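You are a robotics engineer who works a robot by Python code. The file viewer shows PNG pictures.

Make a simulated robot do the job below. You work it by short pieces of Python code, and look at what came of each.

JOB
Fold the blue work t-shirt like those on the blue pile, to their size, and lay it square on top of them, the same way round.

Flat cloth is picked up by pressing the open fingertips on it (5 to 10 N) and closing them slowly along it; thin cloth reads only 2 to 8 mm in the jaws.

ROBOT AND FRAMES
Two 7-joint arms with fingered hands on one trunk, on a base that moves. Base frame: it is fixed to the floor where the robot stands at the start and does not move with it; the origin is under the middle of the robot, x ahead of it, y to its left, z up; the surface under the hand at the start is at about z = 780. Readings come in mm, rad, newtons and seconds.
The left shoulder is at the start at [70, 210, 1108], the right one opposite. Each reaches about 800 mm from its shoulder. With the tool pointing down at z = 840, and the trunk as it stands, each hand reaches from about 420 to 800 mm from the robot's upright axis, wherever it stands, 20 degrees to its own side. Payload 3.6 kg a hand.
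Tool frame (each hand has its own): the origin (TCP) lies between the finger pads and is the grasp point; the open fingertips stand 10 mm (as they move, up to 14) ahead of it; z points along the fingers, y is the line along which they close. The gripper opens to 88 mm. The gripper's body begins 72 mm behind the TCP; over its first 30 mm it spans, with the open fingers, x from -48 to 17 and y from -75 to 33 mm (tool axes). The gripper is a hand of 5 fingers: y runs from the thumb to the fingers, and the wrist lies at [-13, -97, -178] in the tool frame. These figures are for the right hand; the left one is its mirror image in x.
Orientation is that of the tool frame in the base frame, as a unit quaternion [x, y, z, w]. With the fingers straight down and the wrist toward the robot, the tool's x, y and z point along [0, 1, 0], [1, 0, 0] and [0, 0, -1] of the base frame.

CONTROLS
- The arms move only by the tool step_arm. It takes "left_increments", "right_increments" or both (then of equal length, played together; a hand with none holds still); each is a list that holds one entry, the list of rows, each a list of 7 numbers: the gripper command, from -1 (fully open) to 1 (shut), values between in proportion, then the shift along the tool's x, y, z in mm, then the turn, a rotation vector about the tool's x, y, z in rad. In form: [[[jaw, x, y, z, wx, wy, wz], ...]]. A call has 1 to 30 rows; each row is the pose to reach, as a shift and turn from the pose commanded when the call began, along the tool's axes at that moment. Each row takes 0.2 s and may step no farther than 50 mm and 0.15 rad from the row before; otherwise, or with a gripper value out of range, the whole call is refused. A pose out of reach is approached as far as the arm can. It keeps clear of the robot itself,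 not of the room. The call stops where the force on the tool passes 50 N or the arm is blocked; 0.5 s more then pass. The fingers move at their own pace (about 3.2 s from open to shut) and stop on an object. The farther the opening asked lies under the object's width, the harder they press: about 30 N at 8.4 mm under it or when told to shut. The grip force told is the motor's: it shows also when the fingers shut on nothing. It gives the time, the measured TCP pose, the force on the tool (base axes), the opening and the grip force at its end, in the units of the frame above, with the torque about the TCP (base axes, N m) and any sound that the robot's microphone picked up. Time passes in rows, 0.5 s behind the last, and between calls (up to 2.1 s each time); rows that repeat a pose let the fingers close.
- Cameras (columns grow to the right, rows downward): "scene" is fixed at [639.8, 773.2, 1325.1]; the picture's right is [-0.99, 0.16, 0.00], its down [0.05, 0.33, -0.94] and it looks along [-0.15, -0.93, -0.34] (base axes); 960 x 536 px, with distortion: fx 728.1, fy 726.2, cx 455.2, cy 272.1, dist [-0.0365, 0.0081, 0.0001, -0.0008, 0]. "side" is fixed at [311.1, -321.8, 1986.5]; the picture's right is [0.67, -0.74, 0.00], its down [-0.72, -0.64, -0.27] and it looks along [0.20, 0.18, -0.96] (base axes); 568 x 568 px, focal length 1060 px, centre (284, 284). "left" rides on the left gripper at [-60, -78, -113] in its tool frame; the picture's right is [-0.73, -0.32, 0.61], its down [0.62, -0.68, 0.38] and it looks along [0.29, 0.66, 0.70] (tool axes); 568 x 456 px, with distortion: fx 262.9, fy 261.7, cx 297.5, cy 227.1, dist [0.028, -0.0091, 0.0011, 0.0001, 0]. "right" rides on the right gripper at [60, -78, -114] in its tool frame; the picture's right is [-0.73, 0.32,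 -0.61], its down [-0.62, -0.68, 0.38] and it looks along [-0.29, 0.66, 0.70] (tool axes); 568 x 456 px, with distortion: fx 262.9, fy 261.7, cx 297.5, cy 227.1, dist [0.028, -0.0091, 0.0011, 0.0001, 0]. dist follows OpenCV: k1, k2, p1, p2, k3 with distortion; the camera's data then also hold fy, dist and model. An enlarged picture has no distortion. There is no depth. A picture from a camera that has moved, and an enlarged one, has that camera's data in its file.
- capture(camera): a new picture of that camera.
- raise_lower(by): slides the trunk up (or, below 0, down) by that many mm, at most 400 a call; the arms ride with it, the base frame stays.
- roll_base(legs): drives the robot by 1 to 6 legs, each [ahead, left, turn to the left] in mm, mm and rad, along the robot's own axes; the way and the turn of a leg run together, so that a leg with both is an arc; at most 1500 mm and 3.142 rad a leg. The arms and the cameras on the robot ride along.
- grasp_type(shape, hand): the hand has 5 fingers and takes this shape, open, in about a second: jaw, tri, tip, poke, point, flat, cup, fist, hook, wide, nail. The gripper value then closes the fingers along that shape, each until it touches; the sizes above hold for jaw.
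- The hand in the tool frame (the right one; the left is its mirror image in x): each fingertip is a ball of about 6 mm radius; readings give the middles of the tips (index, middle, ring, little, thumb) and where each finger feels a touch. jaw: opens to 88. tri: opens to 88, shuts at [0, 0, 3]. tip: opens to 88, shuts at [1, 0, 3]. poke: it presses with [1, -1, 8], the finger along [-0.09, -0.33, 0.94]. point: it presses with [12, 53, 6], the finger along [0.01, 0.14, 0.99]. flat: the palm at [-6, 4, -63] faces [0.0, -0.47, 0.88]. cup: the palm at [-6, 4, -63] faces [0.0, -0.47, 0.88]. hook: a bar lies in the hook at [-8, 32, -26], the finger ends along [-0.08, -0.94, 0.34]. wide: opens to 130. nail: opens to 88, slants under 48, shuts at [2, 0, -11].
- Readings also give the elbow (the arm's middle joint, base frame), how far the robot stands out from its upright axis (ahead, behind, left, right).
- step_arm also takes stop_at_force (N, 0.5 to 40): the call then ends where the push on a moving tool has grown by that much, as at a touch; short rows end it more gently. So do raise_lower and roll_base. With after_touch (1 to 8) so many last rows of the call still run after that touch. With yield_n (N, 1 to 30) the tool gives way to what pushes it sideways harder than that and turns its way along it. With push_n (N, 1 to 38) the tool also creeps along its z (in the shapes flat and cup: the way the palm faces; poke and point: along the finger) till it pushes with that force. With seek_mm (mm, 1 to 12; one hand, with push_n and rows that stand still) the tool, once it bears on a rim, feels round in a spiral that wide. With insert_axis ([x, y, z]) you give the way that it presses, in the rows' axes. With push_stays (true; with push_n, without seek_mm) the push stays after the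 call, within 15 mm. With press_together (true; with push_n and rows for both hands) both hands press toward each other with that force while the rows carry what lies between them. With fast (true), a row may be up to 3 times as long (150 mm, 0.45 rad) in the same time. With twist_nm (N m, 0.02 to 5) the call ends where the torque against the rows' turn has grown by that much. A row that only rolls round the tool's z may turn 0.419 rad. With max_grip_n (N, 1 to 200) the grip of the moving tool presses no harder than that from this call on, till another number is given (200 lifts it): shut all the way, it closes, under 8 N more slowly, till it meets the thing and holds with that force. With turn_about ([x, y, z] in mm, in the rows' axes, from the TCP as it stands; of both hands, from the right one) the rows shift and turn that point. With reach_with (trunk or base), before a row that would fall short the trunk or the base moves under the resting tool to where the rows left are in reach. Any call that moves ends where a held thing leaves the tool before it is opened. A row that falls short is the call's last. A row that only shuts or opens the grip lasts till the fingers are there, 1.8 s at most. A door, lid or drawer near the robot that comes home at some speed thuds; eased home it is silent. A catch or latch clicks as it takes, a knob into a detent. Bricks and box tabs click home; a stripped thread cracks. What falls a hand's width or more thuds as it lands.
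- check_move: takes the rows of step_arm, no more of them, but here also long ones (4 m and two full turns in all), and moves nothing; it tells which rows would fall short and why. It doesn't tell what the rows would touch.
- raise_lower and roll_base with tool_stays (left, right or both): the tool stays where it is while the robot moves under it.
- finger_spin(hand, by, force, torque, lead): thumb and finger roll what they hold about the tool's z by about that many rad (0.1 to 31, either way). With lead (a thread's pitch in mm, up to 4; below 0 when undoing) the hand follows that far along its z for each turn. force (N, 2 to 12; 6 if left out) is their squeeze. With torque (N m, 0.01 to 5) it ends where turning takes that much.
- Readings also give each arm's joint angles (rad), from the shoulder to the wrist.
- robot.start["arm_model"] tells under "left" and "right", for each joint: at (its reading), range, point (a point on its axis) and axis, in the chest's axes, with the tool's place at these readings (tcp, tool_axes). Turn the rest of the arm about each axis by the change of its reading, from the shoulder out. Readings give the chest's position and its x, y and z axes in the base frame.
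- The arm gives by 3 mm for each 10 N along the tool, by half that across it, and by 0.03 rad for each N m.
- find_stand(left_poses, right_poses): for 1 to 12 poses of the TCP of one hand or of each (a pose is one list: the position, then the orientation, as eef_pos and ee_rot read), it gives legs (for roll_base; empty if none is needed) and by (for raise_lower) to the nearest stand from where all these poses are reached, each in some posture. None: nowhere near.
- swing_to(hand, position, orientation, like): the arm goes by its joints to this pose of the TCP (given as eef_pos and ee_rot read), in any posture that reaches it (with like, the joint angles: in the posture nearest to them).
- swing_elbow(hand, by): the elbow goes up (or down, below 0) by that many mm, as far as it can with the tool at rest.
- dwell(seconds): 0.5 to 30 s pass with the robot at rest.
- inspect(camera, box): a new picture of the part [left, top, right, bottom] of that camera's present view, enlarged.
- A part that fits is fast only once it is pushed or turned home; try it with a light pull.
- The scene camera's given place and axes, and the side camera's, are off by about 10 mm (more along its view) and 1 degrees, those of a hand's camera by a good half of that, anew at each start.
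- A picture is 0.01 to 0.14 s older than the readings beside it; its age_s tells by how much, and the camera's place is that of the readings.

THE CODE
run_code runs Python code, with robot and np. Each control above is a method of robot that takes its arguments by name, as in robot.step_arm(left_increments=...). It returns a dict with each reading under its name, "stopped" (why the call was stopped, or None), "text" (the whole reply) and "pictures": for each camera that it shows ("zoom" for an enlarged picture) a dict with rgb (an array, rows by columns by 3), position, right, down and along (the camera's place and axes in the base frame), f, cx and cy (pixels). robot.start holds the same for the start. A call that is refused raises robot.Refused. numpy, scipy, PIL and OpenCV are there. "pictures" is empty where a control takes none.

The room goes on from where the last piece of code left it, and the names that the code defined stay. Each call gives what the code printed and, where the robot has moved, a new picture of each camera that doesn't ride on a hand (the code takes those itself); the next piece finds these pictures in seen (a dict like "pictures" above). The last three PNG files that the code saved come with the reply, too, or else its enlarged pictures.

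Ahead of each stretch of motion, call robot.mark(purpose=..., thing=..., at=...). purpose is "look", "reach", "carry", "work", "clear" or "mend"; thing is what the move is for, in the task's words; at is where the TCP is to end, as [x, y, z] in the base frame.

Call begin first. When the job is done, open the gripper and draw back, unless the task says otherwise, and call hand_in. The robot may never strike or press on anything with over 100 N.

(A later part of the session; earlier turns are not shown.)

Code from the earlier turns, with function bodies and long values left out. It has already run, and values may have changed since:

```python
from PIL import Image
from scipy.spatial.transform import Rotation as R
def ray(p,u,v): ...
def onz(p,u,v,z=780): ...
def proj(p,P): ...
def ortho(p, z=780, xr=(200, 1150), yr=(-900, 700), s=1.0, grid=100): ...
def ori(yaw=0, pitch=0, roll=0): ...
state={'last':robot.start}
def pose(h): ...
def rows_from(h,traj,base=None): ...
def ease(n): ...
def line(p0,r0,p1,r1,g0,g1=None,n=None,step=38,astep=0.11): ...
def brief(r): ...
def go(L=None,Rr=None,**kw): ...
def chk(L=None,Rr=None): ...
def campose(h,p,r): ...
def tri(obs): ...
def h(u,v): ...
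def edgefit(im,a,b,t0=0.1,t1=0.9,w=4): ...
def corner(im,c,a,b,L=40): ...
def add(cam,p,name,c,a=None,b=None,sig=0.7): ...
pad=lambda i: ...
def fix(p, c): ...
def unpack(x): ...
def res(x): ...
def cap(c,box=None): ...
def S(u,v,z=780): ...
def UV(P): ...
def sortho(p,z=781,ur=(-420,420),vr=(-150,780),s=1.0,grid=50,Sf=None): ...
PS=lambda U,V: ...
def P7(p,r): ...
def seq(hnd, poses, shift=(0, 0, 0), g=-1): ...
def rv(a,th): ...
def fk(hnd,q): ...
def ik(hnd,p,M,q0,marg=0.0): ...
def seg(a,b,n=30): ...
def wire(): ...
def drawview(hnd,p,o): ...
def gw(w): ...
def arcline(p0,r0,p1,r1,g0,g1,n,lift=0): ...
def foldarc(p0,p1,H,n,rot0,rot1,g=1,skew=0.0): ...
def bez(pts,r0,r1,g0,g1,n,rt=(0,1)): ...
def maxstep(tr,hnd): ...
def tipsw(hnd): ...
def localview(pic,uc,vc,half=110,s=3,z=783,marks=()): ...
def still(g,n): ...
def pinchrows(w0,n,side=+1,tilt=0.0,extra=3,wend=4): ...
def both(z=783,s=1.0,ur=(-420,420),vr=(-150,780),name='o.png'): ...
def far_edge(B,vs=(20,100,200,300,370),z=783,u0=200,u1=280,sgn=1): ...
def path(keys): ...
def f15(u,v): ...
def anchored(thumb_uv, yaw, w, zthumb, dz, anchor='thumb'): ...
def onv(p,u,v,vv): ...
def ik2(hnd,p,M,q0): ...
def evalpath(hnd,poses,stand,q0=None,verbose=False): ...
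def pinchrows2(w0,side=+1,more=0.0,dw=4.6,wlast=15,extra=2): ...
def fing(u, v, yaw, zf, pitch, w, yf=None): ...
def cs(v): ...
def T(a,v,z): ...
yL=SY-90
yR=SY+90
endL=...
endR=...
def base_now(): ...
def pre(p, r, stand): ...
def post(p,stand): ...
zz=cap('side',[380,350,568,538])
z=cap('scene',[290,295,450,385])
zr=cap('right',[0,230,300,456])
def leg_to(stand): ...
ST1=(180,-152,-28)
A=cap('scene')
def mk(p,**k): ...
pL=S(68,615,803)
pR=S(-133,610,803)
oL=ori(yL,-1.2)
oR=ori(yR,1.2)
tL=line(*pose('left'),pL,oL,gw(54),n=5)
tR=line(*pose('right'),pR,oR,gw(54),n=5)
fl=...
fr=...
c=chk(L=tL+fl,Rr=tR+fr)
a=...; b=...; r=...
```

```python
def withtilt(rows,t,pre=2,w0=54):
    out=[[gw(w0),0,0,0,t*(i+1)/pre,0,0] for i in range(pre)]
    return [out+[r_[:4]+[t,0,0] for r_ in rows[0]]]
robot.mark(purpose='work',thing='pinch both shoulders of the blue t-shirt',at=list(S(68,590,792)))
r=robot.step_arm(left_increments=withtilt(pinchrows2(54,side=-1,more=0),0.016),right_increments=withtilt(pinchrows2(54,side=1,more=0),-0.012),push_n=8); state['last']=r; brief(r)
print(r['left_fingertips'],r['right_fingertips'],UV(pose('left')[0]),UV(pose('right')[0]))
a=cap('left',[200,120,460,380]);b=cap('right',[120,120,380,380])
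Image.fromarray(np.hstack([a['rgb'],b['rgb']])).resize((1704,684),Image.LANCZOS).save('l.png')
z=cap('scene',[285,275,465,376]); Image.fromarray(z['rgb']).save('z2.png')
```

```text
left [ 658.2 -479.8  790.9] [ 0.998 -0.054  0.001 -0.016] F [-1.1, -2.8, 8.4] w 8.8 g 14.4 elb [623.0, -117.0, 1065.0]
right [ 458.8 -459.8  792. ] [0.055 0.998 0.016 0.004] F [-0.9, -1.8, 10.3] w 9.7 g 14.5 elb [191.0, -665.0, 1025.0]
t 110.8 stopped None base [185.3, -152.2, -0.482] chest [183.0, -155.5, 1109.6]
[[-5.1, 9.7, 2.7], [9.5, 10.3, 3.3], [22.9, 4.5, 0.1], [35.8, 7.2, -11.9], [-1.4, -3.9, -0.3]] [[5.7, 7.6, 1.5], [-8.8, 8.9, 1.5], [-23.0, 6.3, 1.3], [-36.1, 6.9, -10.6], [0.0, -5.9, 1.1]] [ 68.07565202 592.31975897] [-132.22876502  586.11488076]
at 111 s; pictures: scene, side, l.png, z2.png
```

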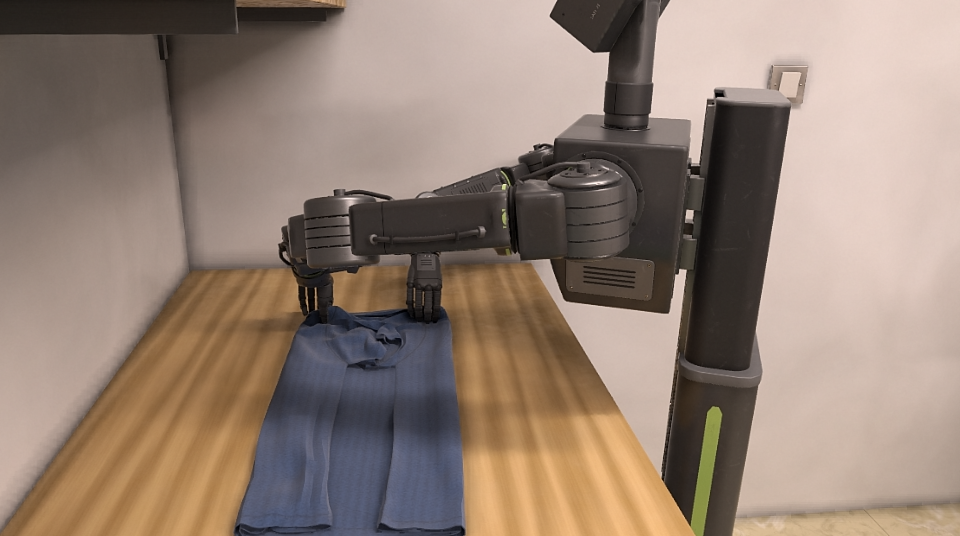

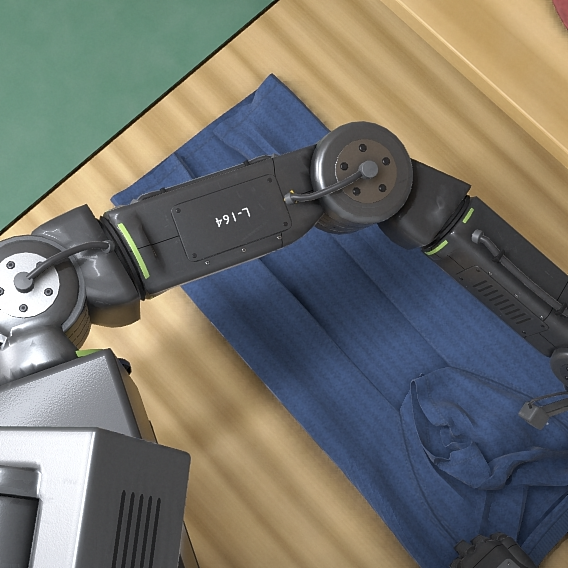

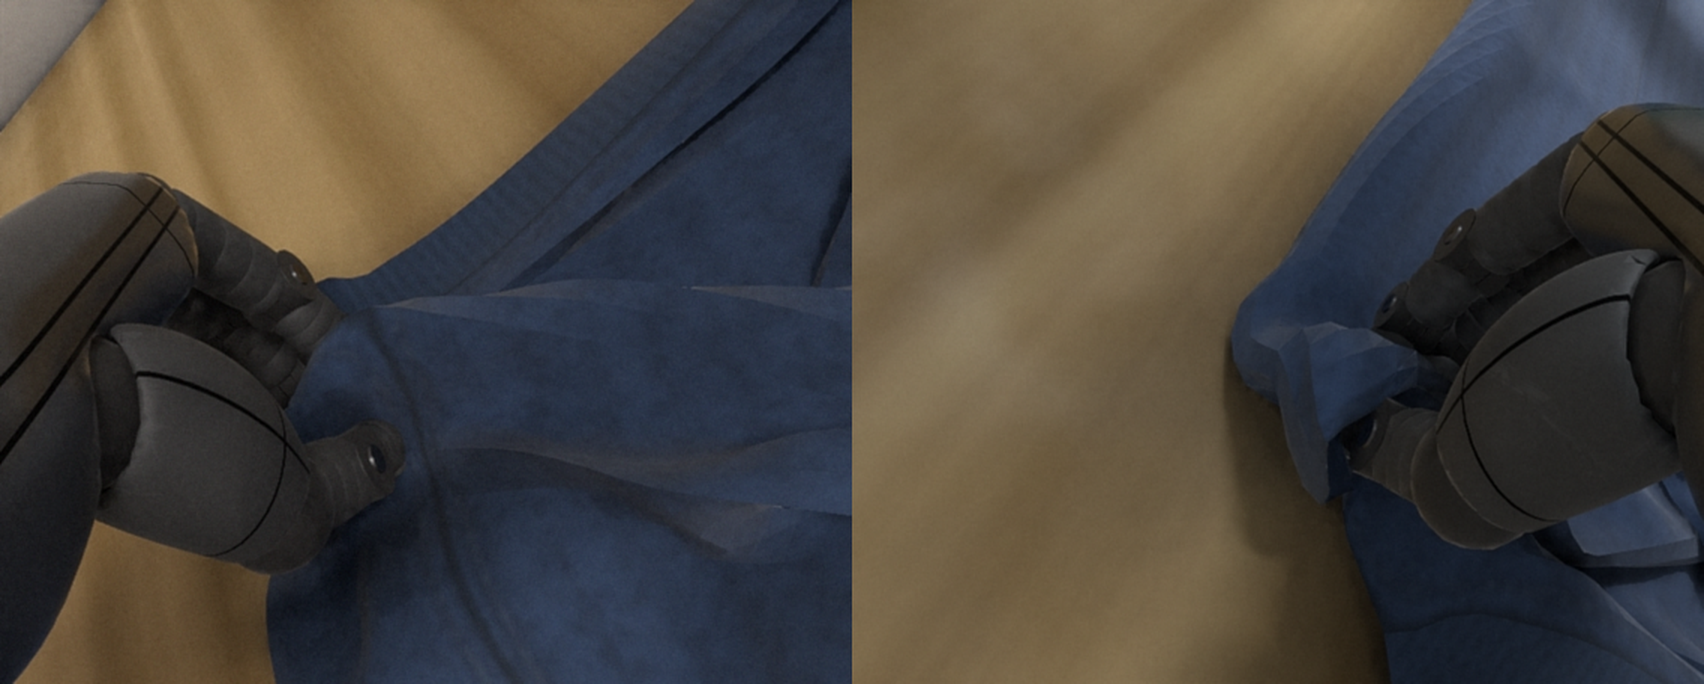

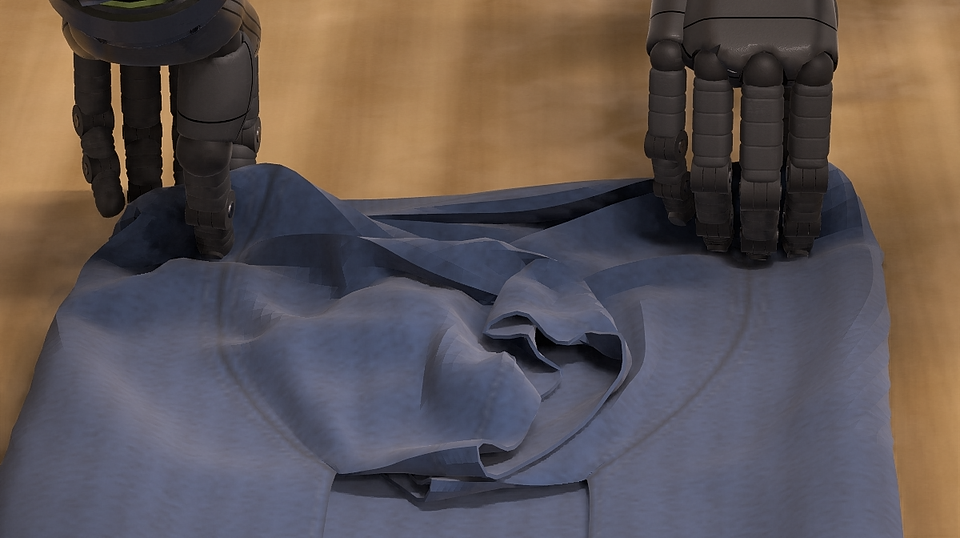

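```python
def lane(u0,v0): return lambda v,z: S(u0+0.041*(v0-v),v,z)
LL=lane(68.5,592); RR=lane(-132.7,586)
p0,r0=pose('left'); q0,s0=pose('right'); n=16
tL=bez([p0,LL(585,900),LL(470,935),LL(345,935)],r0,ori(yL),1,1,n); tR=bez([q0,RR(579,900),RR(463,935),RR(337,935)],s0,ori(yR),1,1,n)
print(maxstep(tL,'left'),[(round(UV(p)[1]),round(p[2])) for p,_,_ in tL])
c=chk(L=tL,Rr=tR)
if 'every row' in c['text']:
    robot.mark(purpose='work',thing='fold the collar end of the blue t-shirt onto the hem',at=list(LL(55,815)))
    r=go(L=tL,Rr=tR)
    z=cap('scene',[230,190,530,400]); Image.fromarray(z['rgb']).save('z2.png')
    a=cap('left');b=cap('right')
    Image.fromarray(np.hstack([a['rgb'],b['rgb']])).resize((1704,684),Image.LANCZOS).save('l.png')
```

```text
(np.float64(24.8), 0.002) [(591, 803), (588, 817), (583, 832), (575, 849), (564, 864), (550, 879), (533, 892), (513, 904), (491, 913), (467, 921), (443, 926), (419, 930), (397, 933), (376, 934), (359, 935), (345, 935)]
every row is in reach
left fingertips at the last pose, as now bent (base frame): [[680.0, -243.0, 929.0], [694.0, -244.0, 929.0], [709.0, -242.0, 932.0], [721.0, -244.0, 943.0], [686.0, -229.0, 932.0]]
right fingertips at the last pose, as now bent (base frame): [[482.0, -203.0, 929.0], [496.0, -203.0, 929.0], [510.0, -208.0, 930.0], [523.0, -208.0, 941.0], [486.0, -217.0, 931.0]]
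left [ 686.4 -233.1  931.5] [ 0.998 -0.055  0.    -0.003] F [-0.7, 0.1, 0.1] w 7.3 g 14.7 elb [616.0, 138.0, 1138.0]
right [ 486.8 -211.   930.7] [ 0.055  0.998  0.001 -0.003] F [0.0, 0.1, -0.4] w 3.5 g 15.1 elb [374.0, -577.0, 1075.0]
t 115.5 stopped None base [185.3, -152.2, -0.482] chest [185.3, -154.0, 1109.3]
at 116 s; pictures: scene, side, z2.png, l.png
```

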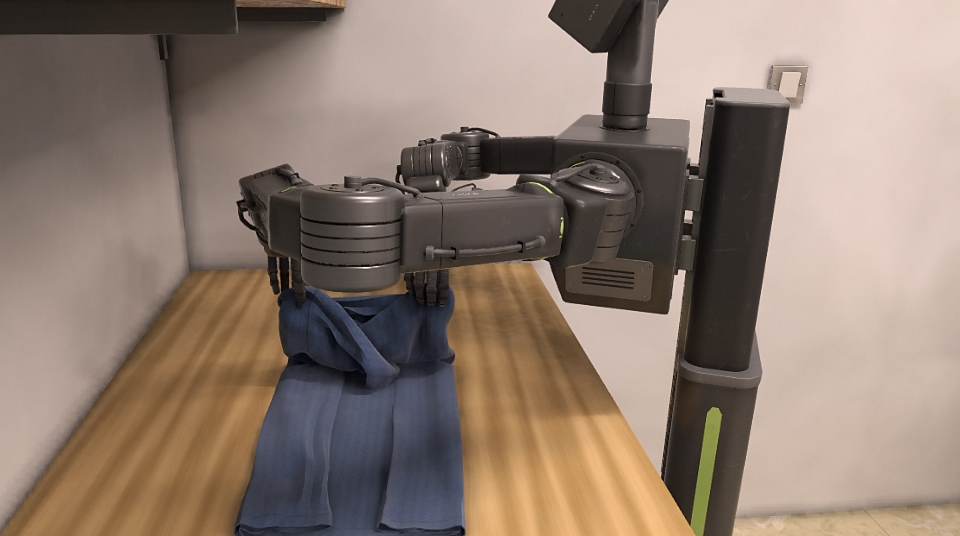

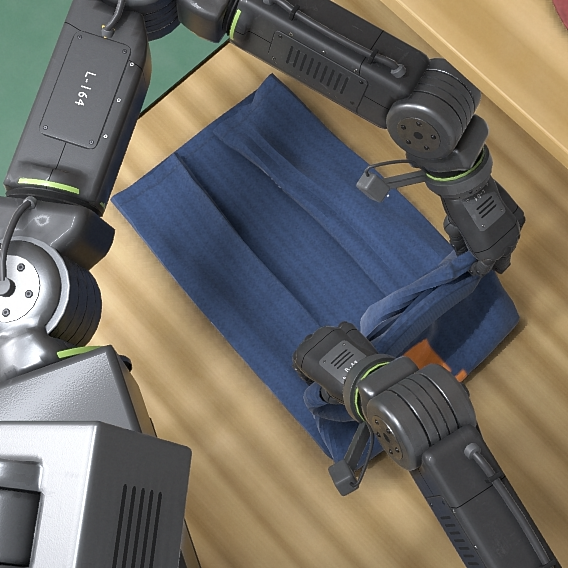

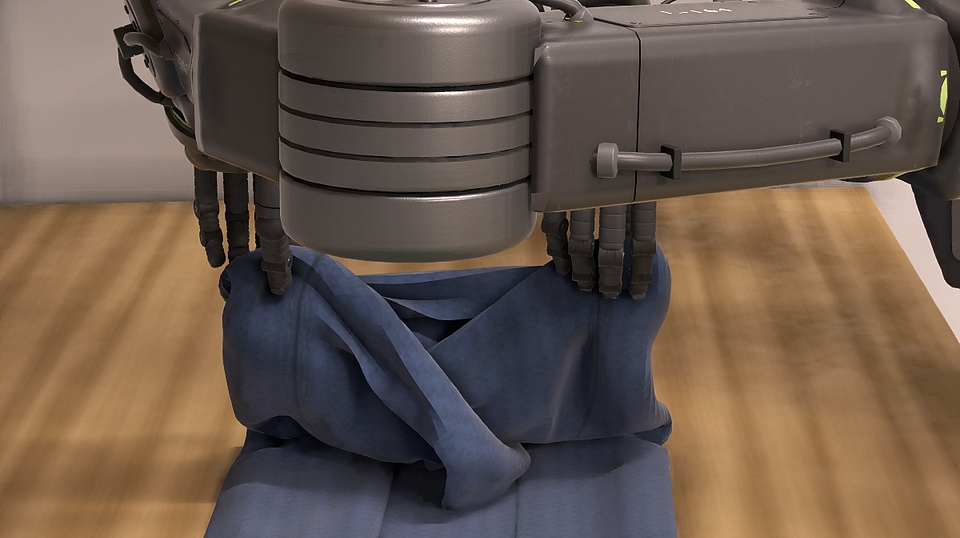

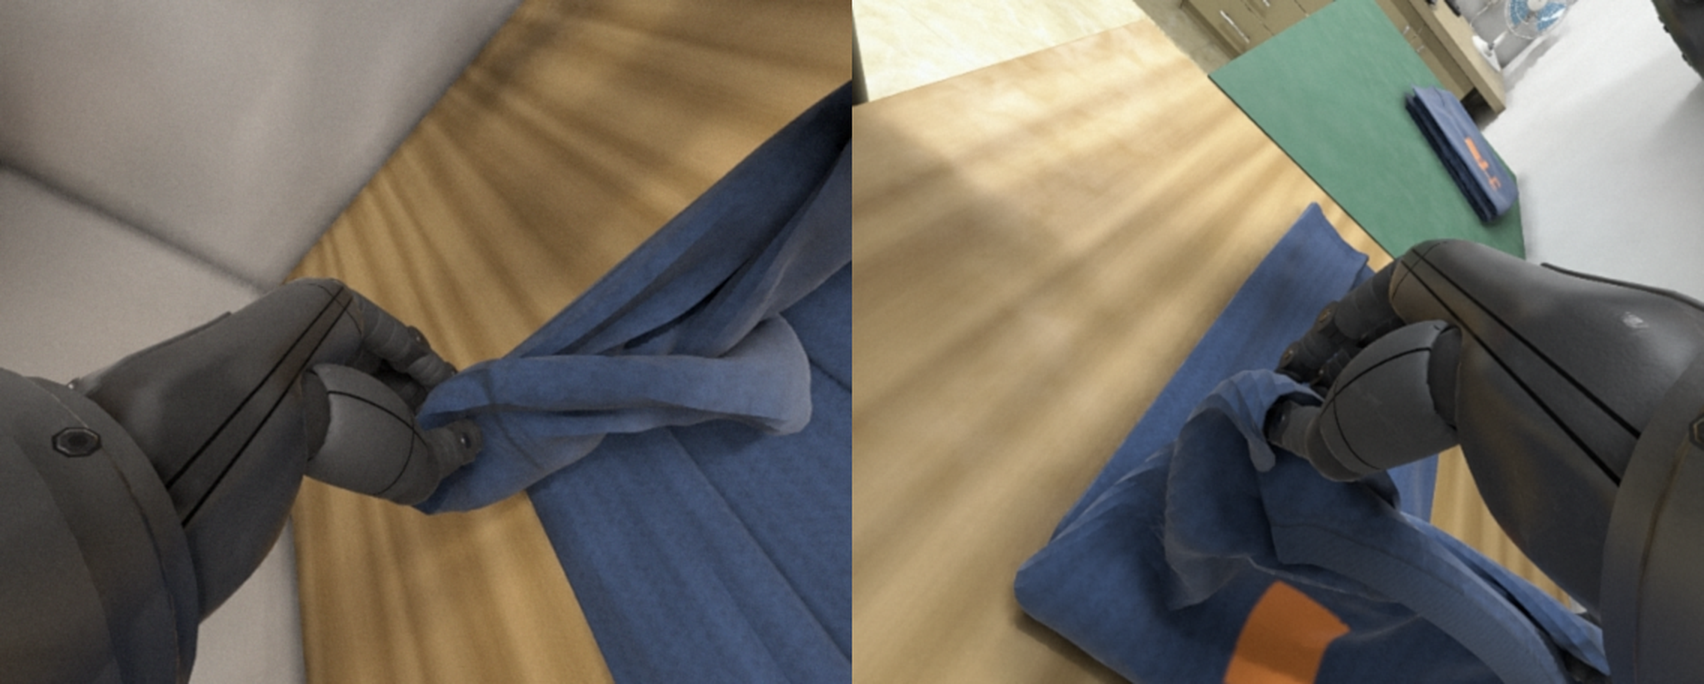

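```python
ST2=(140,-88,-2)
p0,r0=pose('left'); q0,s0=pose('right')
for t in (0,0.25,0.5,0.75,1):
    st=(185+(ST2[0]-185)*t,-152+(ST2[1]+152)*t,-27.6+(ST2[2]+27.6)*t,1109)
    print(np.round(st),evalpath('left',[(p0,r0)],st),evalpath('right',[(q0,s0)],st))
print(evalpath('left',endL,(*ST2,1109)),'|',evalpath('right',endR,(*ST2,1109)))
print(leg_to(ST2))
r=robot.roll_base(legs=[leg_to(ST2)],tool_stays='both'); state['last']=r; brief(r)
print(r['left_joint angles'],r['right_joint angles'])
```

```text
[ 185. -152.  -28. 1109.] 0.49j6 0.41j4
[ 174. -136.  -21. 1109.] 0.48j6 0.35j4
[ 162. -120.  -15. 1109.] 0.45j6 0.29j4
[ 151. -104.   -8. 1109.] 0.41j6 0.23j4
[ 140.  -88.   -2. 1109.] 0.33j6 0.18j4
0.33j6 0.30j6 0.29j6 0.25j6 0.30j6 0.05j6 | 0.22j4 0.47j4 0.54j2 0.38j2 0.54j2 0.33j6
[-60.708386194575965, 50.91265177185605, 0.4470934149601134]
left [ 685.2 -235.3  932.2] [ 0.998 -0.056  0.003 -0.004] F [-0.7, -0.2, -0.2] w 7.3 g 14.5 elb [521.0, 88.0, 1120.0]
right [ 484.7 -212.5  930.2] [ 0.056  0.998  0.    -0.004] F [-1.1, 0.0, 0.6] w 3.5 g 15.3 elb [350.0, -568.0, 1085.0]
t 120.0 stopped None base [131.6, -86.2, -0.038] chest [139.5, -89.3, 1110.0]
[1.609, 0.033, -1.635, 0.988, 2.08, -1.059, -0.817] [1.381, 1.1, -1.361, 2.34, 1.728, -1.04, -0.312]
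at 120 s; pictures: scene, side
```

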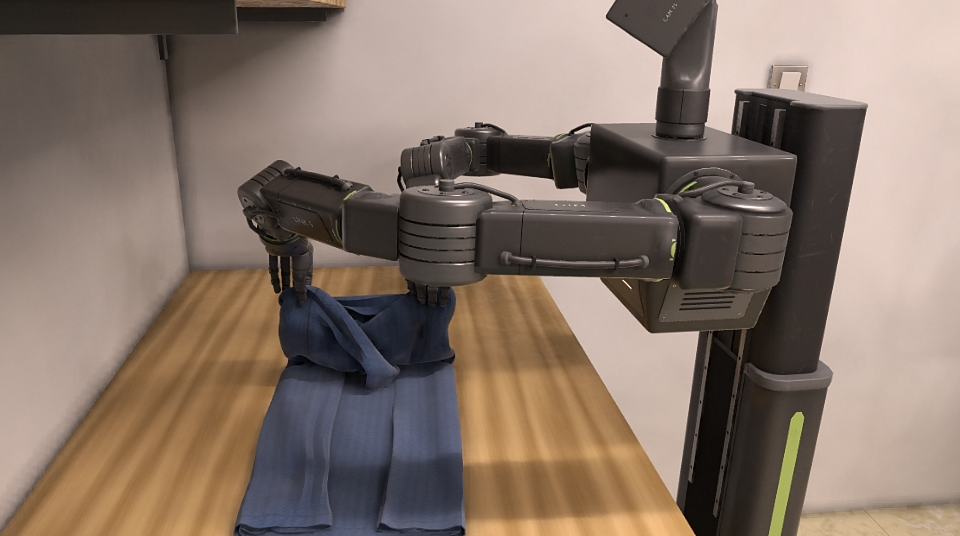

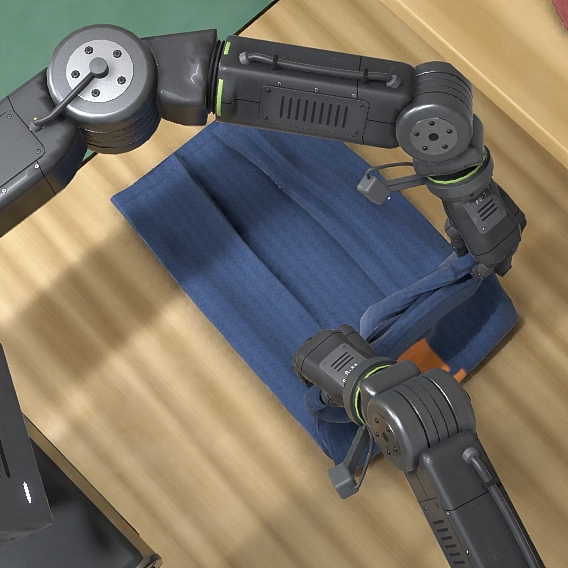

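```python
p0,r0=pose('left'); q0,s0=pose('right'); n=12
tL=bez([p0,LL(230,945),LL(150,935),LL(105,895)],r0,ori(yL),1,1,n); tR=bez([q0,RR(222,945),RR(142,935),RR(97,895)],s0,ori(yR),1,1,n)
print(maxstep(tL,'left'))
c=chk(L=tL,Rr=tR)
if 'every row' in c['text']:
    robot.mark(purpose='work',thing='fold the collar end of the blue t-shirt onto the hem',at=list(LL(55,815)))
    r=go(L=tL,Rr=tR)
    B=cap('side'); Image.fromarray(sortho(B,z=795,ur=(-220,220),vr=(-100,480),s=2)).save('o.png')
    z=cap('scene',[190,310,590,536]); Image.fromarray(z['rgb']).save('z2.png')
    a=cap('left');b=cap('right')
    Image.fromarray(np.hstack([a['rgb'],b['rgb']])).resize((1704,684),Image.LANCZOS).save('l.png')
```

```text
(np.float64(27.5), 0.001)
every row is in reach
left fingertips at the last pose, as now bent (base frame): [[707.0, -2.0, 892.0], [721.0, -3.0, 892.0], [735.0, 0.0, 894.0], [747.0, -2.0, 906.0], [712.0, 11.0, 895.0]]
right fingertips at the last pose, as now bent (base frame): [[507.0, 37.0, 892.0], [523.0, 36.0, 892.0], [536.0, 29.0, 894.0], [548.0, 28.0, 905.0], [511.0, 24.0, 894.0]]
left [712.1   6.7 894.8] [ 0.998 -0.057 -0.002  0.   ] F [-0.7, -0.6, 0.8] w 7.3 g 15.2 elb [488.0, 261.0, 1095.0]
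right [511.7  28.  895. ] [ 0.055  0.998  0.    -0.003] F [-0.5, -0.6, 0.6] w 3.5 g 15.3 elb [495.0, -362.0, 1060.0]
t 122.9 stopped None base [131.6, -86.2, -0.038] chest [140.0, -87.2, 1110.1]
at 123 s; pictures: scene, side, o.png, z2.png, l.png
```

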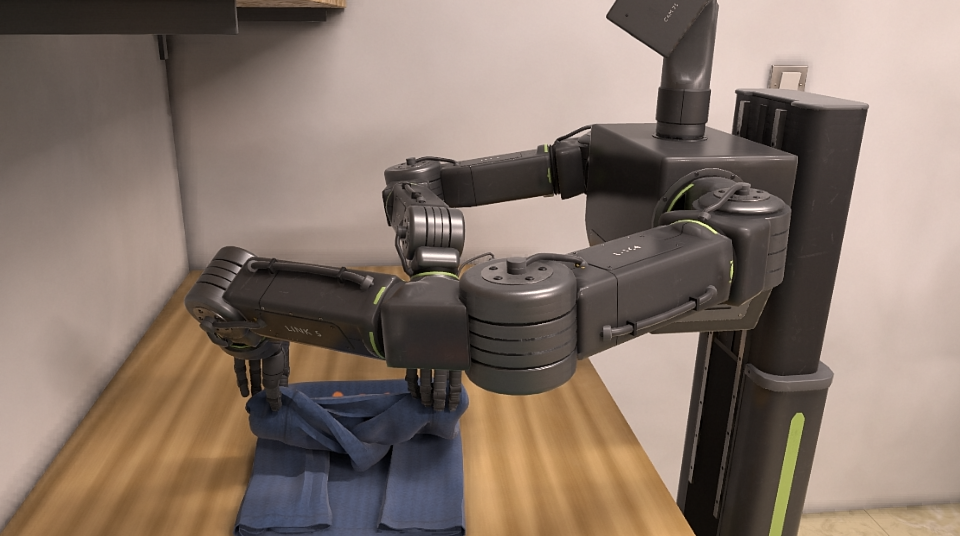

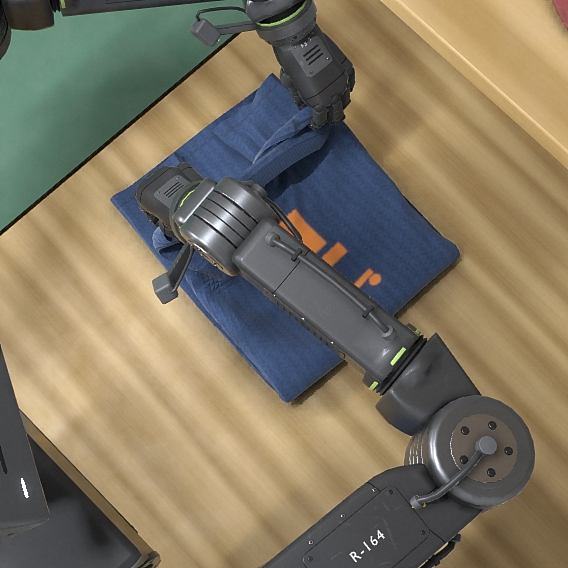

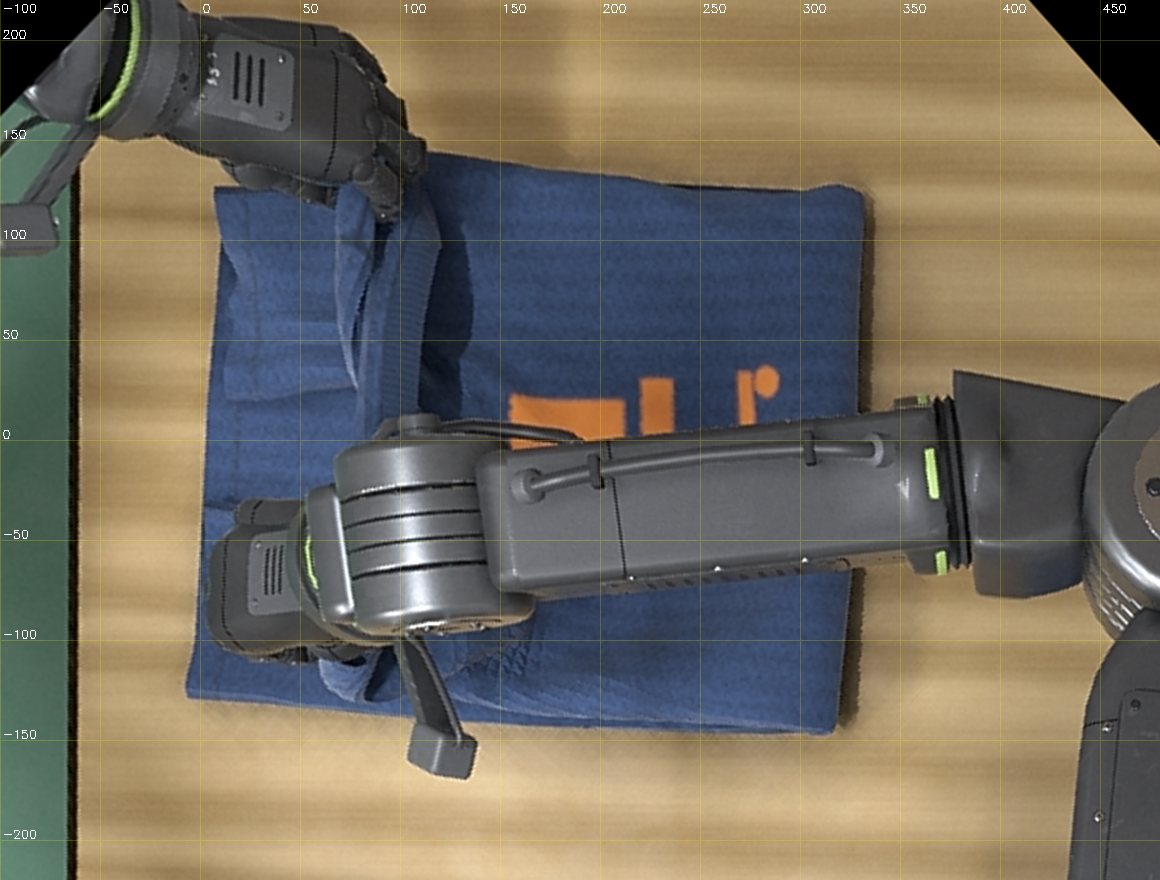

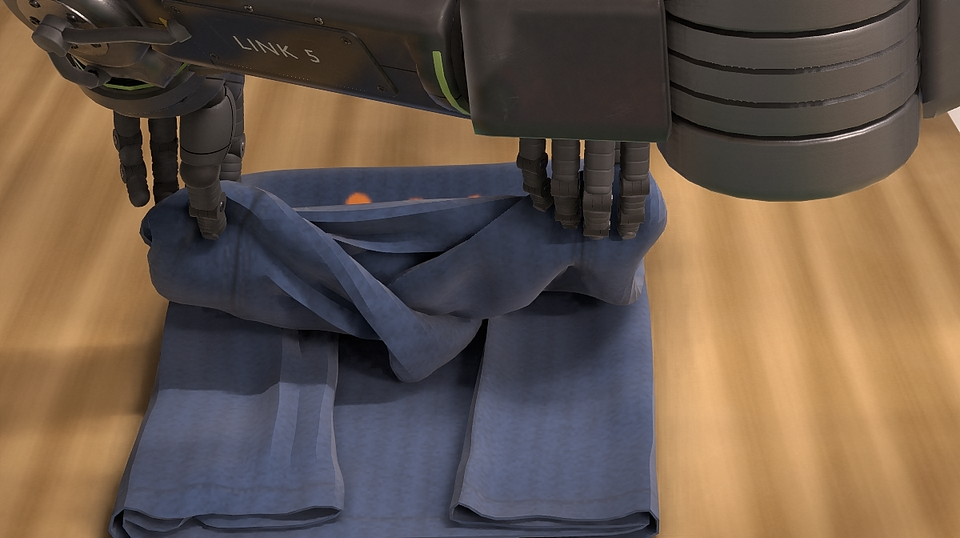

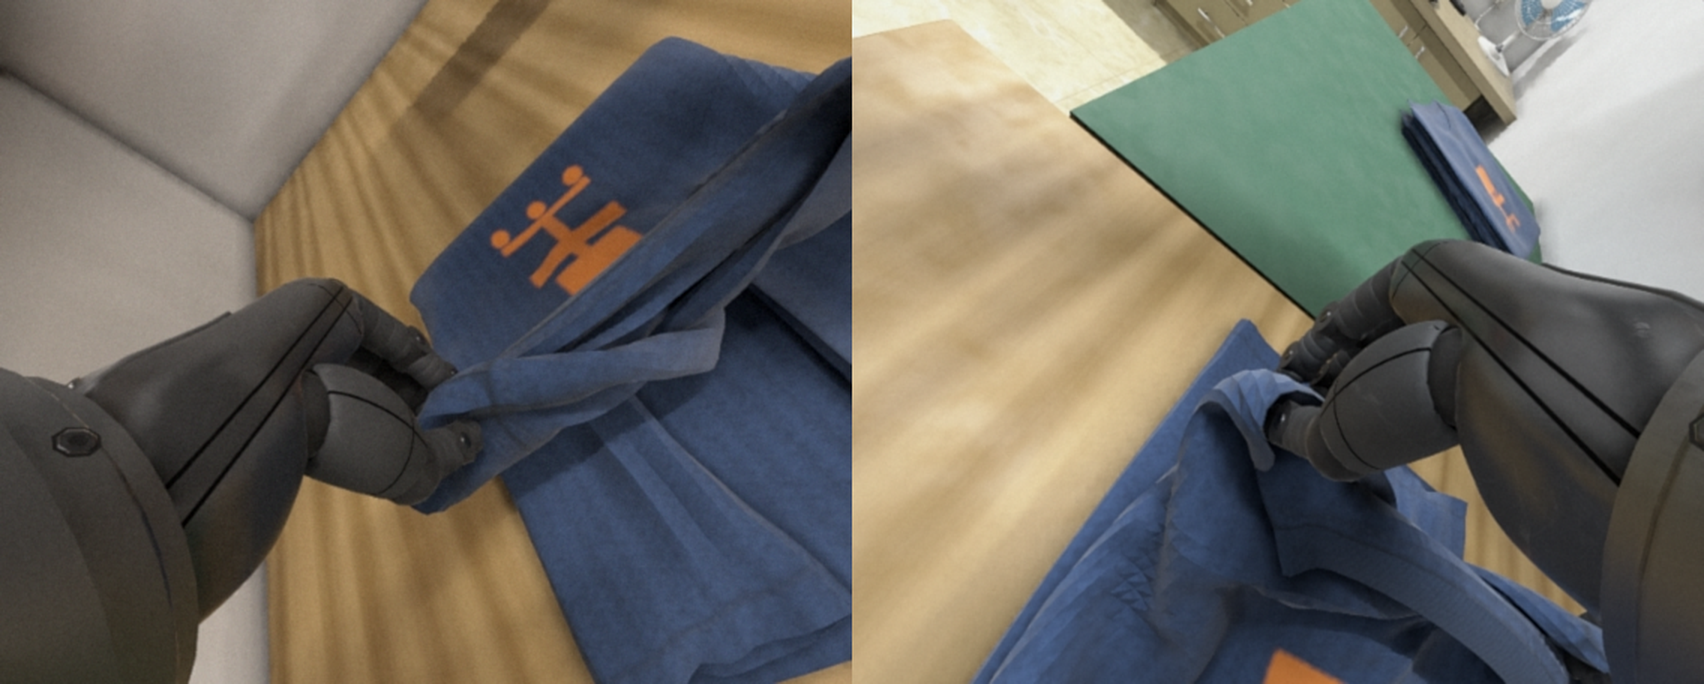

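```python
p0,r0=pose('left'); q0,s0=pose('right'); n=8
tL=bez([p0,LL(62,872),LL(56,824)],r0,ori(yL),1,1,n); tR=bez([q0,RR(53,872),RR(46,824)],s0,ori(yR),1,1,n)
c=chk(L=tL,Rr=tR)
if 'every row' in c['text']:
    r=go(L=tL,Rr=tR)
    B=cap('side'); Image.fromarray(sortho(B,z=800,ur=(-220,220),vr=(-100,480),s=2)).save('o.png')
    z=cap('scene',[200,380,500,536]); Image.fromarray(z['rgb']).save('z2.png')
    a=cap('left');b=cap('right')
    Image.fromarray(np.hstack([a['rgb'],b['rgb']])).resize((1704,684),Image.LANCZOS).save('l.png')
    print([UV(t).round() for t in tipsw('left')],tipsw('left')[:,2].round(1)); print([UV(t).round() for t in tipsw('right')],tipsw('right')[:,2].round(1))
```

```text
every row is in reach
left fingertips at the last pose, as now bent (base frame): [[713.0, 45.0, 821.0], [727.0, 44.0, 821.0], [740.0, 47.0, 823.0], [753.0, 45.0, 835.0], [717.0, 58.0, 824.0]]
right fingertips at the last pose, as now bent (base frame): [[513.0, 87.0, 821.0], [529.0, 85.0, 821.0], [542.0, 79.0, 823.0], [555.0, 77.0, 834.0], [517.0, 73.0, 823.0]]
left [718.   53.5 824. ] [ 0.999 -0.052  0.002  0.001] F [-0.7, -0.9, 0.6] w 7.3 g 15.3 elb [478.0, 272.0, 1062.0]
right [518.3  77.8 823.8] [ 0.054  0.999 -0.001  0.002] F [-0.3, 0.3, 0.5] w 3.5 g 14.9 elb [492.0, -312.0, 1019.0]
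t 125.2 stopped None base [131.6, -86.2, -0.038] chest [140.0, -86.9, 1109.5]
[array([87., 65.]), array([100.,  66.]), array([114.,  60.]), array([127.,  62.]), array([90., 52.])] [821.4 821.1 822.9 834.6 824.3]
[array([-115.,   38.]), array([-100.,   38.]), array([-87.,  44.]), array([-74.,  44.]), array([-111.,   50.])] [820.4 820.6 823.  833.6 822.5]
at 125 s; pictures: scene, side, o.png, z2.png, l.png
```

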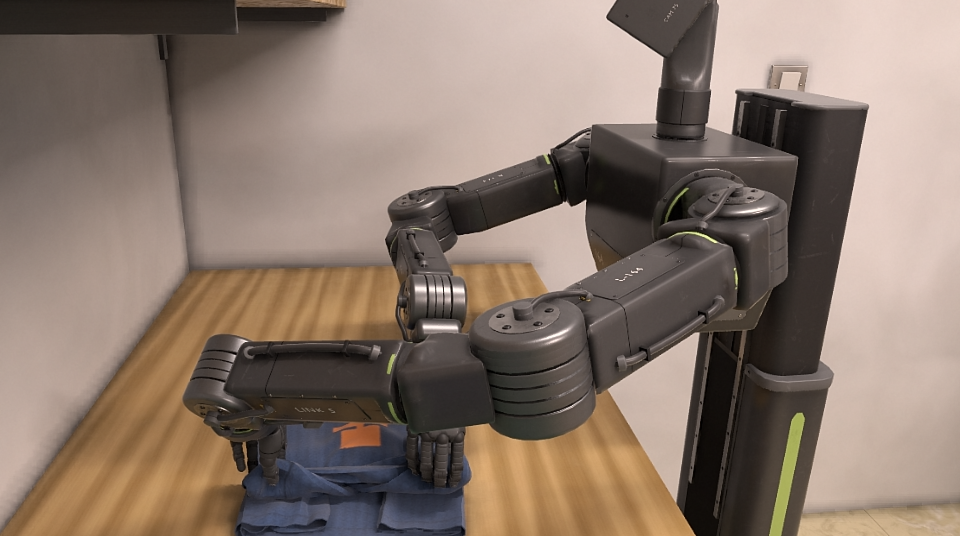

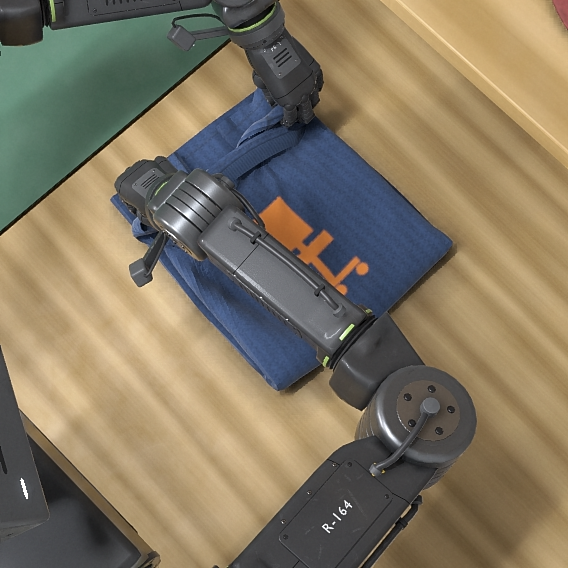

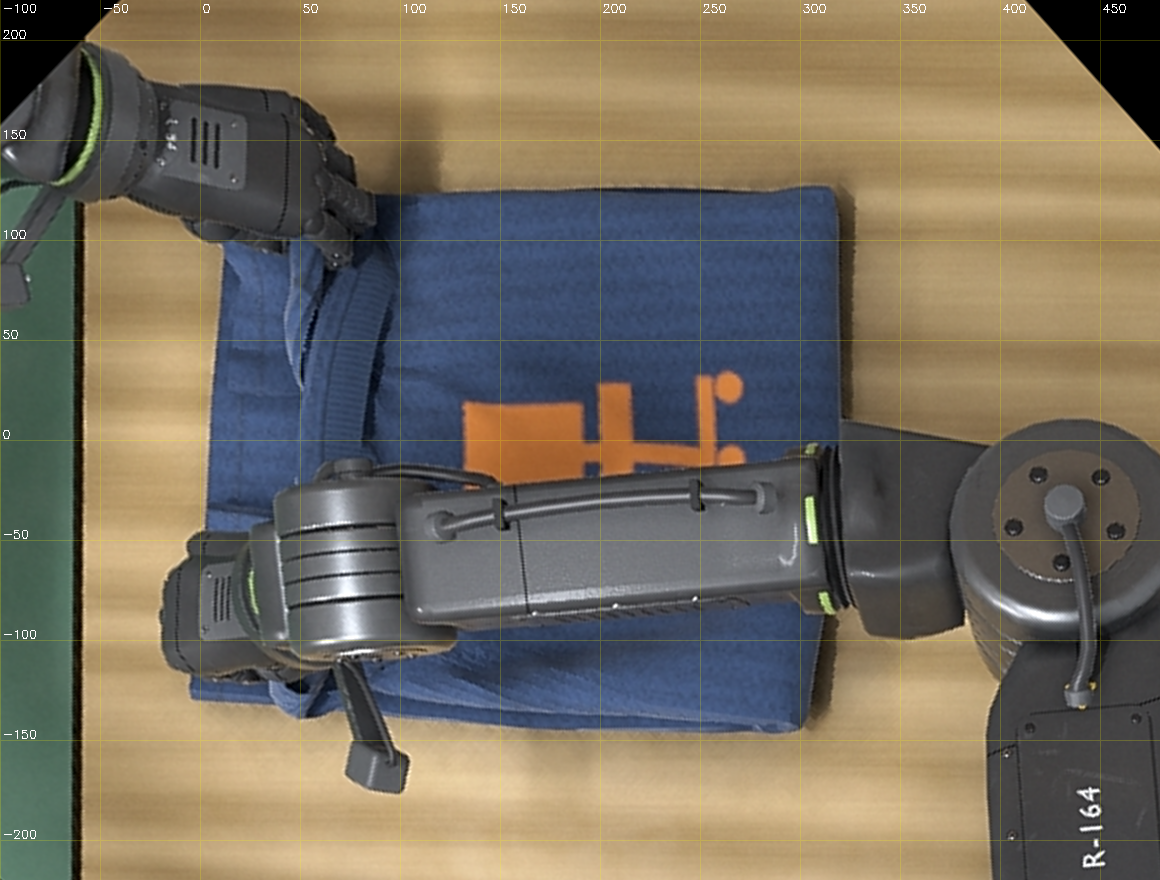

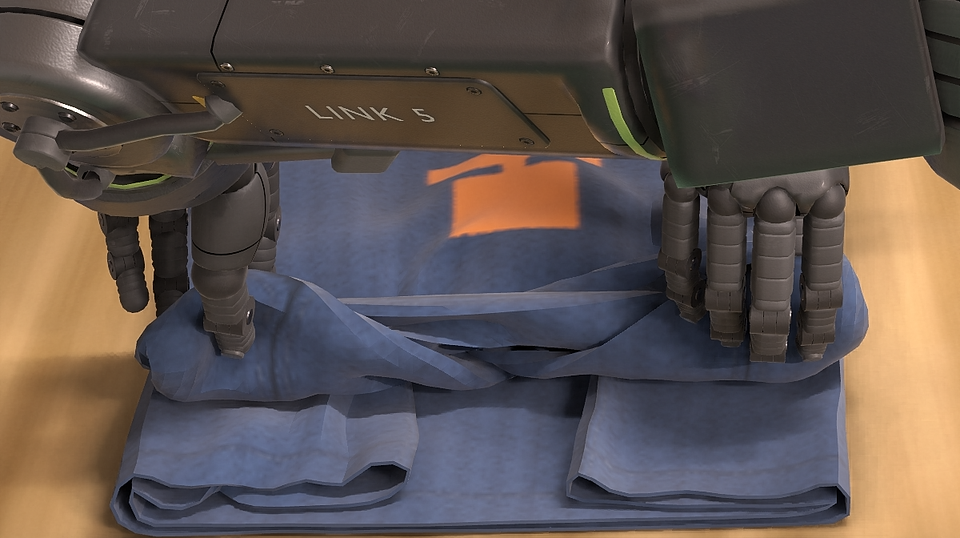

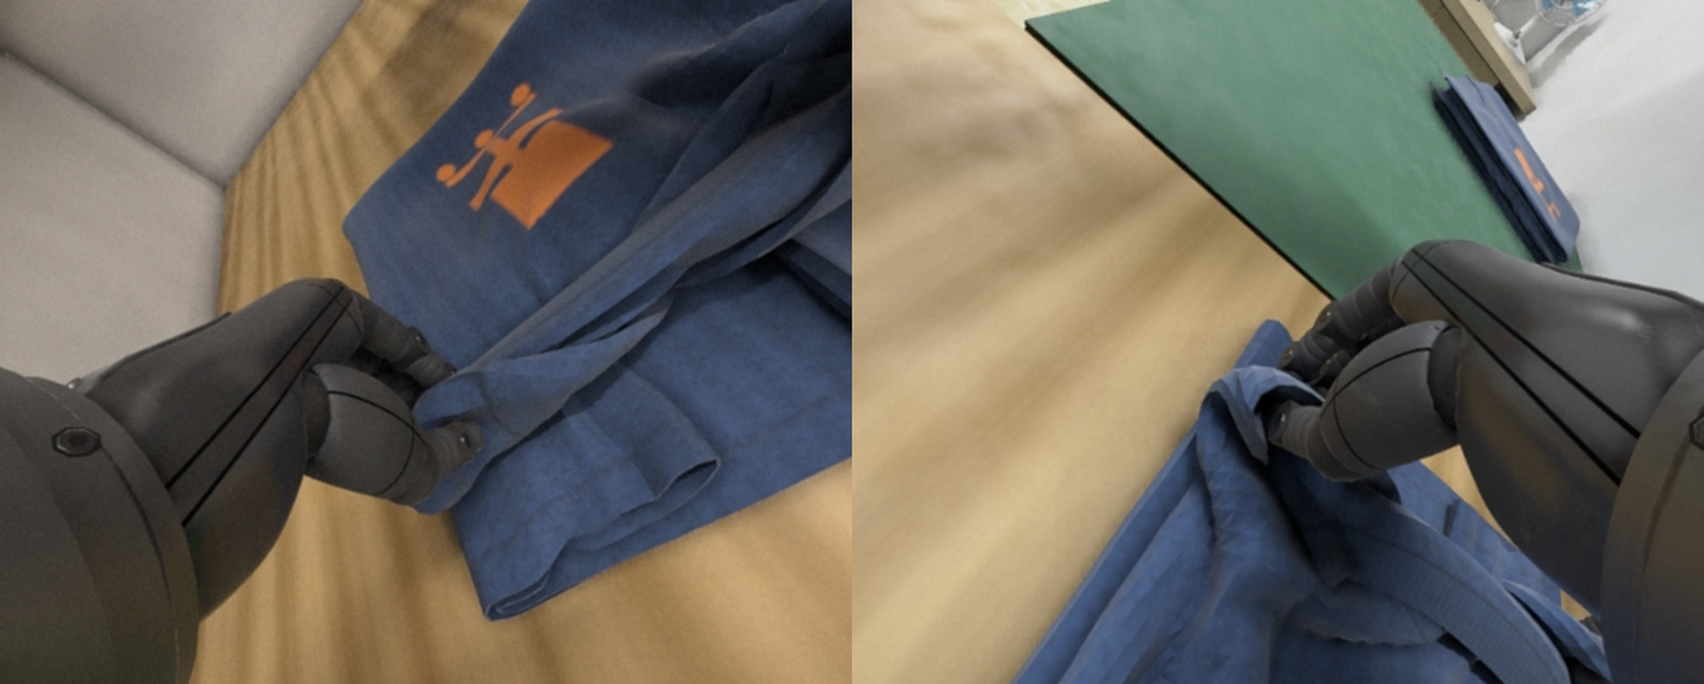

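```python
def dig(u,v,yaw,zf,pitch,y):
    o=ori(yaw,pitch); return S(u,v,zf+6)-o.apply(np.array([0,y,3.0])),o
p0,r0=pose('left'); q0,s0=pose('right')
tL=path([(p0,r0,1,0),(*dig(92,66,yL,801,-8,9),1,3),(*dig(92,65,yL,798,-17,22),1,4),(*dig(92,34,yL,794.5,-20,22),1,5),(*dig(92,6,yL,791,-20,22),1,5)])
tR=path([(q0,s0,1,0),(*dig(-112,51,yR,801,8,-4),1,3),(*dig(-112,51,yR,798,17,-22),1,4),(*dig(-112,22,yR,794.5,20,-22),1,5),(*dig(-112,-4,yR,791,20,-22),1,5)])
tL=[(p,r_,1 if i<3 else gw(32)) for i,(p,r_,g) in enumerate(tL)]; tR=[(p,r_,1 if i<3 else gw(32)) for i,(p,r_,g) in enumerate(tR)]
print(maxstep(tL,'left'),maxstep(tR,'right'))
c=chk(L=tL,Rr=tR)
def look_packet(z=802):
    global B,a,b,zs2
    B=cap('side'); Image.fromarray(sortho(B,z=z,ur=(-220,220),vr=(-150,430),s=2)).save('o.png')
    zs2=cap('scene',[200,380,500,536]); Image.fromarray(zs2['rgb']).save('z2.png')
    a=cap('left');b=cap('right')
    Image.fromarray(np.hstack([a['rgb'],b['rgb']])).resize((1704,684),Image.LANCZOS).save('l.png')
    print([UV(t).round() for t in tipsw('left')],tipsw('left')[:,2].round(1)); print([UV(t).round() for t in tipsw('right')],tipsw('right')[:,2].round(1))
if 'every row' in c['text']:
    robot.mark(purpose='work',thing='smooth the collar of the blue t-shirt',at=list(tL[-1][0]))
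    r=go(L=tL,Rr=tR); look_packet()
```

```text
(np.float64(6.1), 0.047) (np.float64(5.7), 0.047)
every row is in reach
left fingertips at the last pose, as now bent (base frame): [[719.0, 116.0, 801.0], [733.0, 115.0, 801.0], [747.0, 117.0, 805.0], [759.0, 111.0, 816.0], [724.0, 127.0, 809.0]]
right fingertips at the last pose, as now bent (base frame): [[517.0, 157.0, 808.0], [533.0, 155.0, 808.0], [545.0, 148.0, 808.0], [558.0, 143.0, 818.0], [521.0, 143.0, 805.0]]
left [724.7 122.8 807.7] [ 0.984 -0.054  0.01  -0.172] F [-0.4, -1.9, 0.5] w 32.1 g 0.1 elb [481.0, 273.0, 1082.0]
right [521.8 146.4 807.7] [0.052 0.984 0.172 0.009] F [-0.1, -0.8, 0.3] w 32.6 g 0.0 elb [471.0, -295.0, 967.0]
t 129.3 stopped None base [131.6, -86.2, -0.038] chest [139.8, -87.0, 1108.9]
[array([88.,  7.]), array([101.,   6.]), array([116.,   9.]), array([128.,  14.]), array([ 94., -36.])] [797.6 797.1 800.6 809.2 814.3]
[array([-115.,  -45.]), array([-101.,  -45.]), array([-87., -44.]), array([-75., -40.]), array([-111.,   -3.])] [812.5 812.1 814.9 825.2 798. ]
at 130 s; pictures: scene, side, o.png, z2.png, l.png
```

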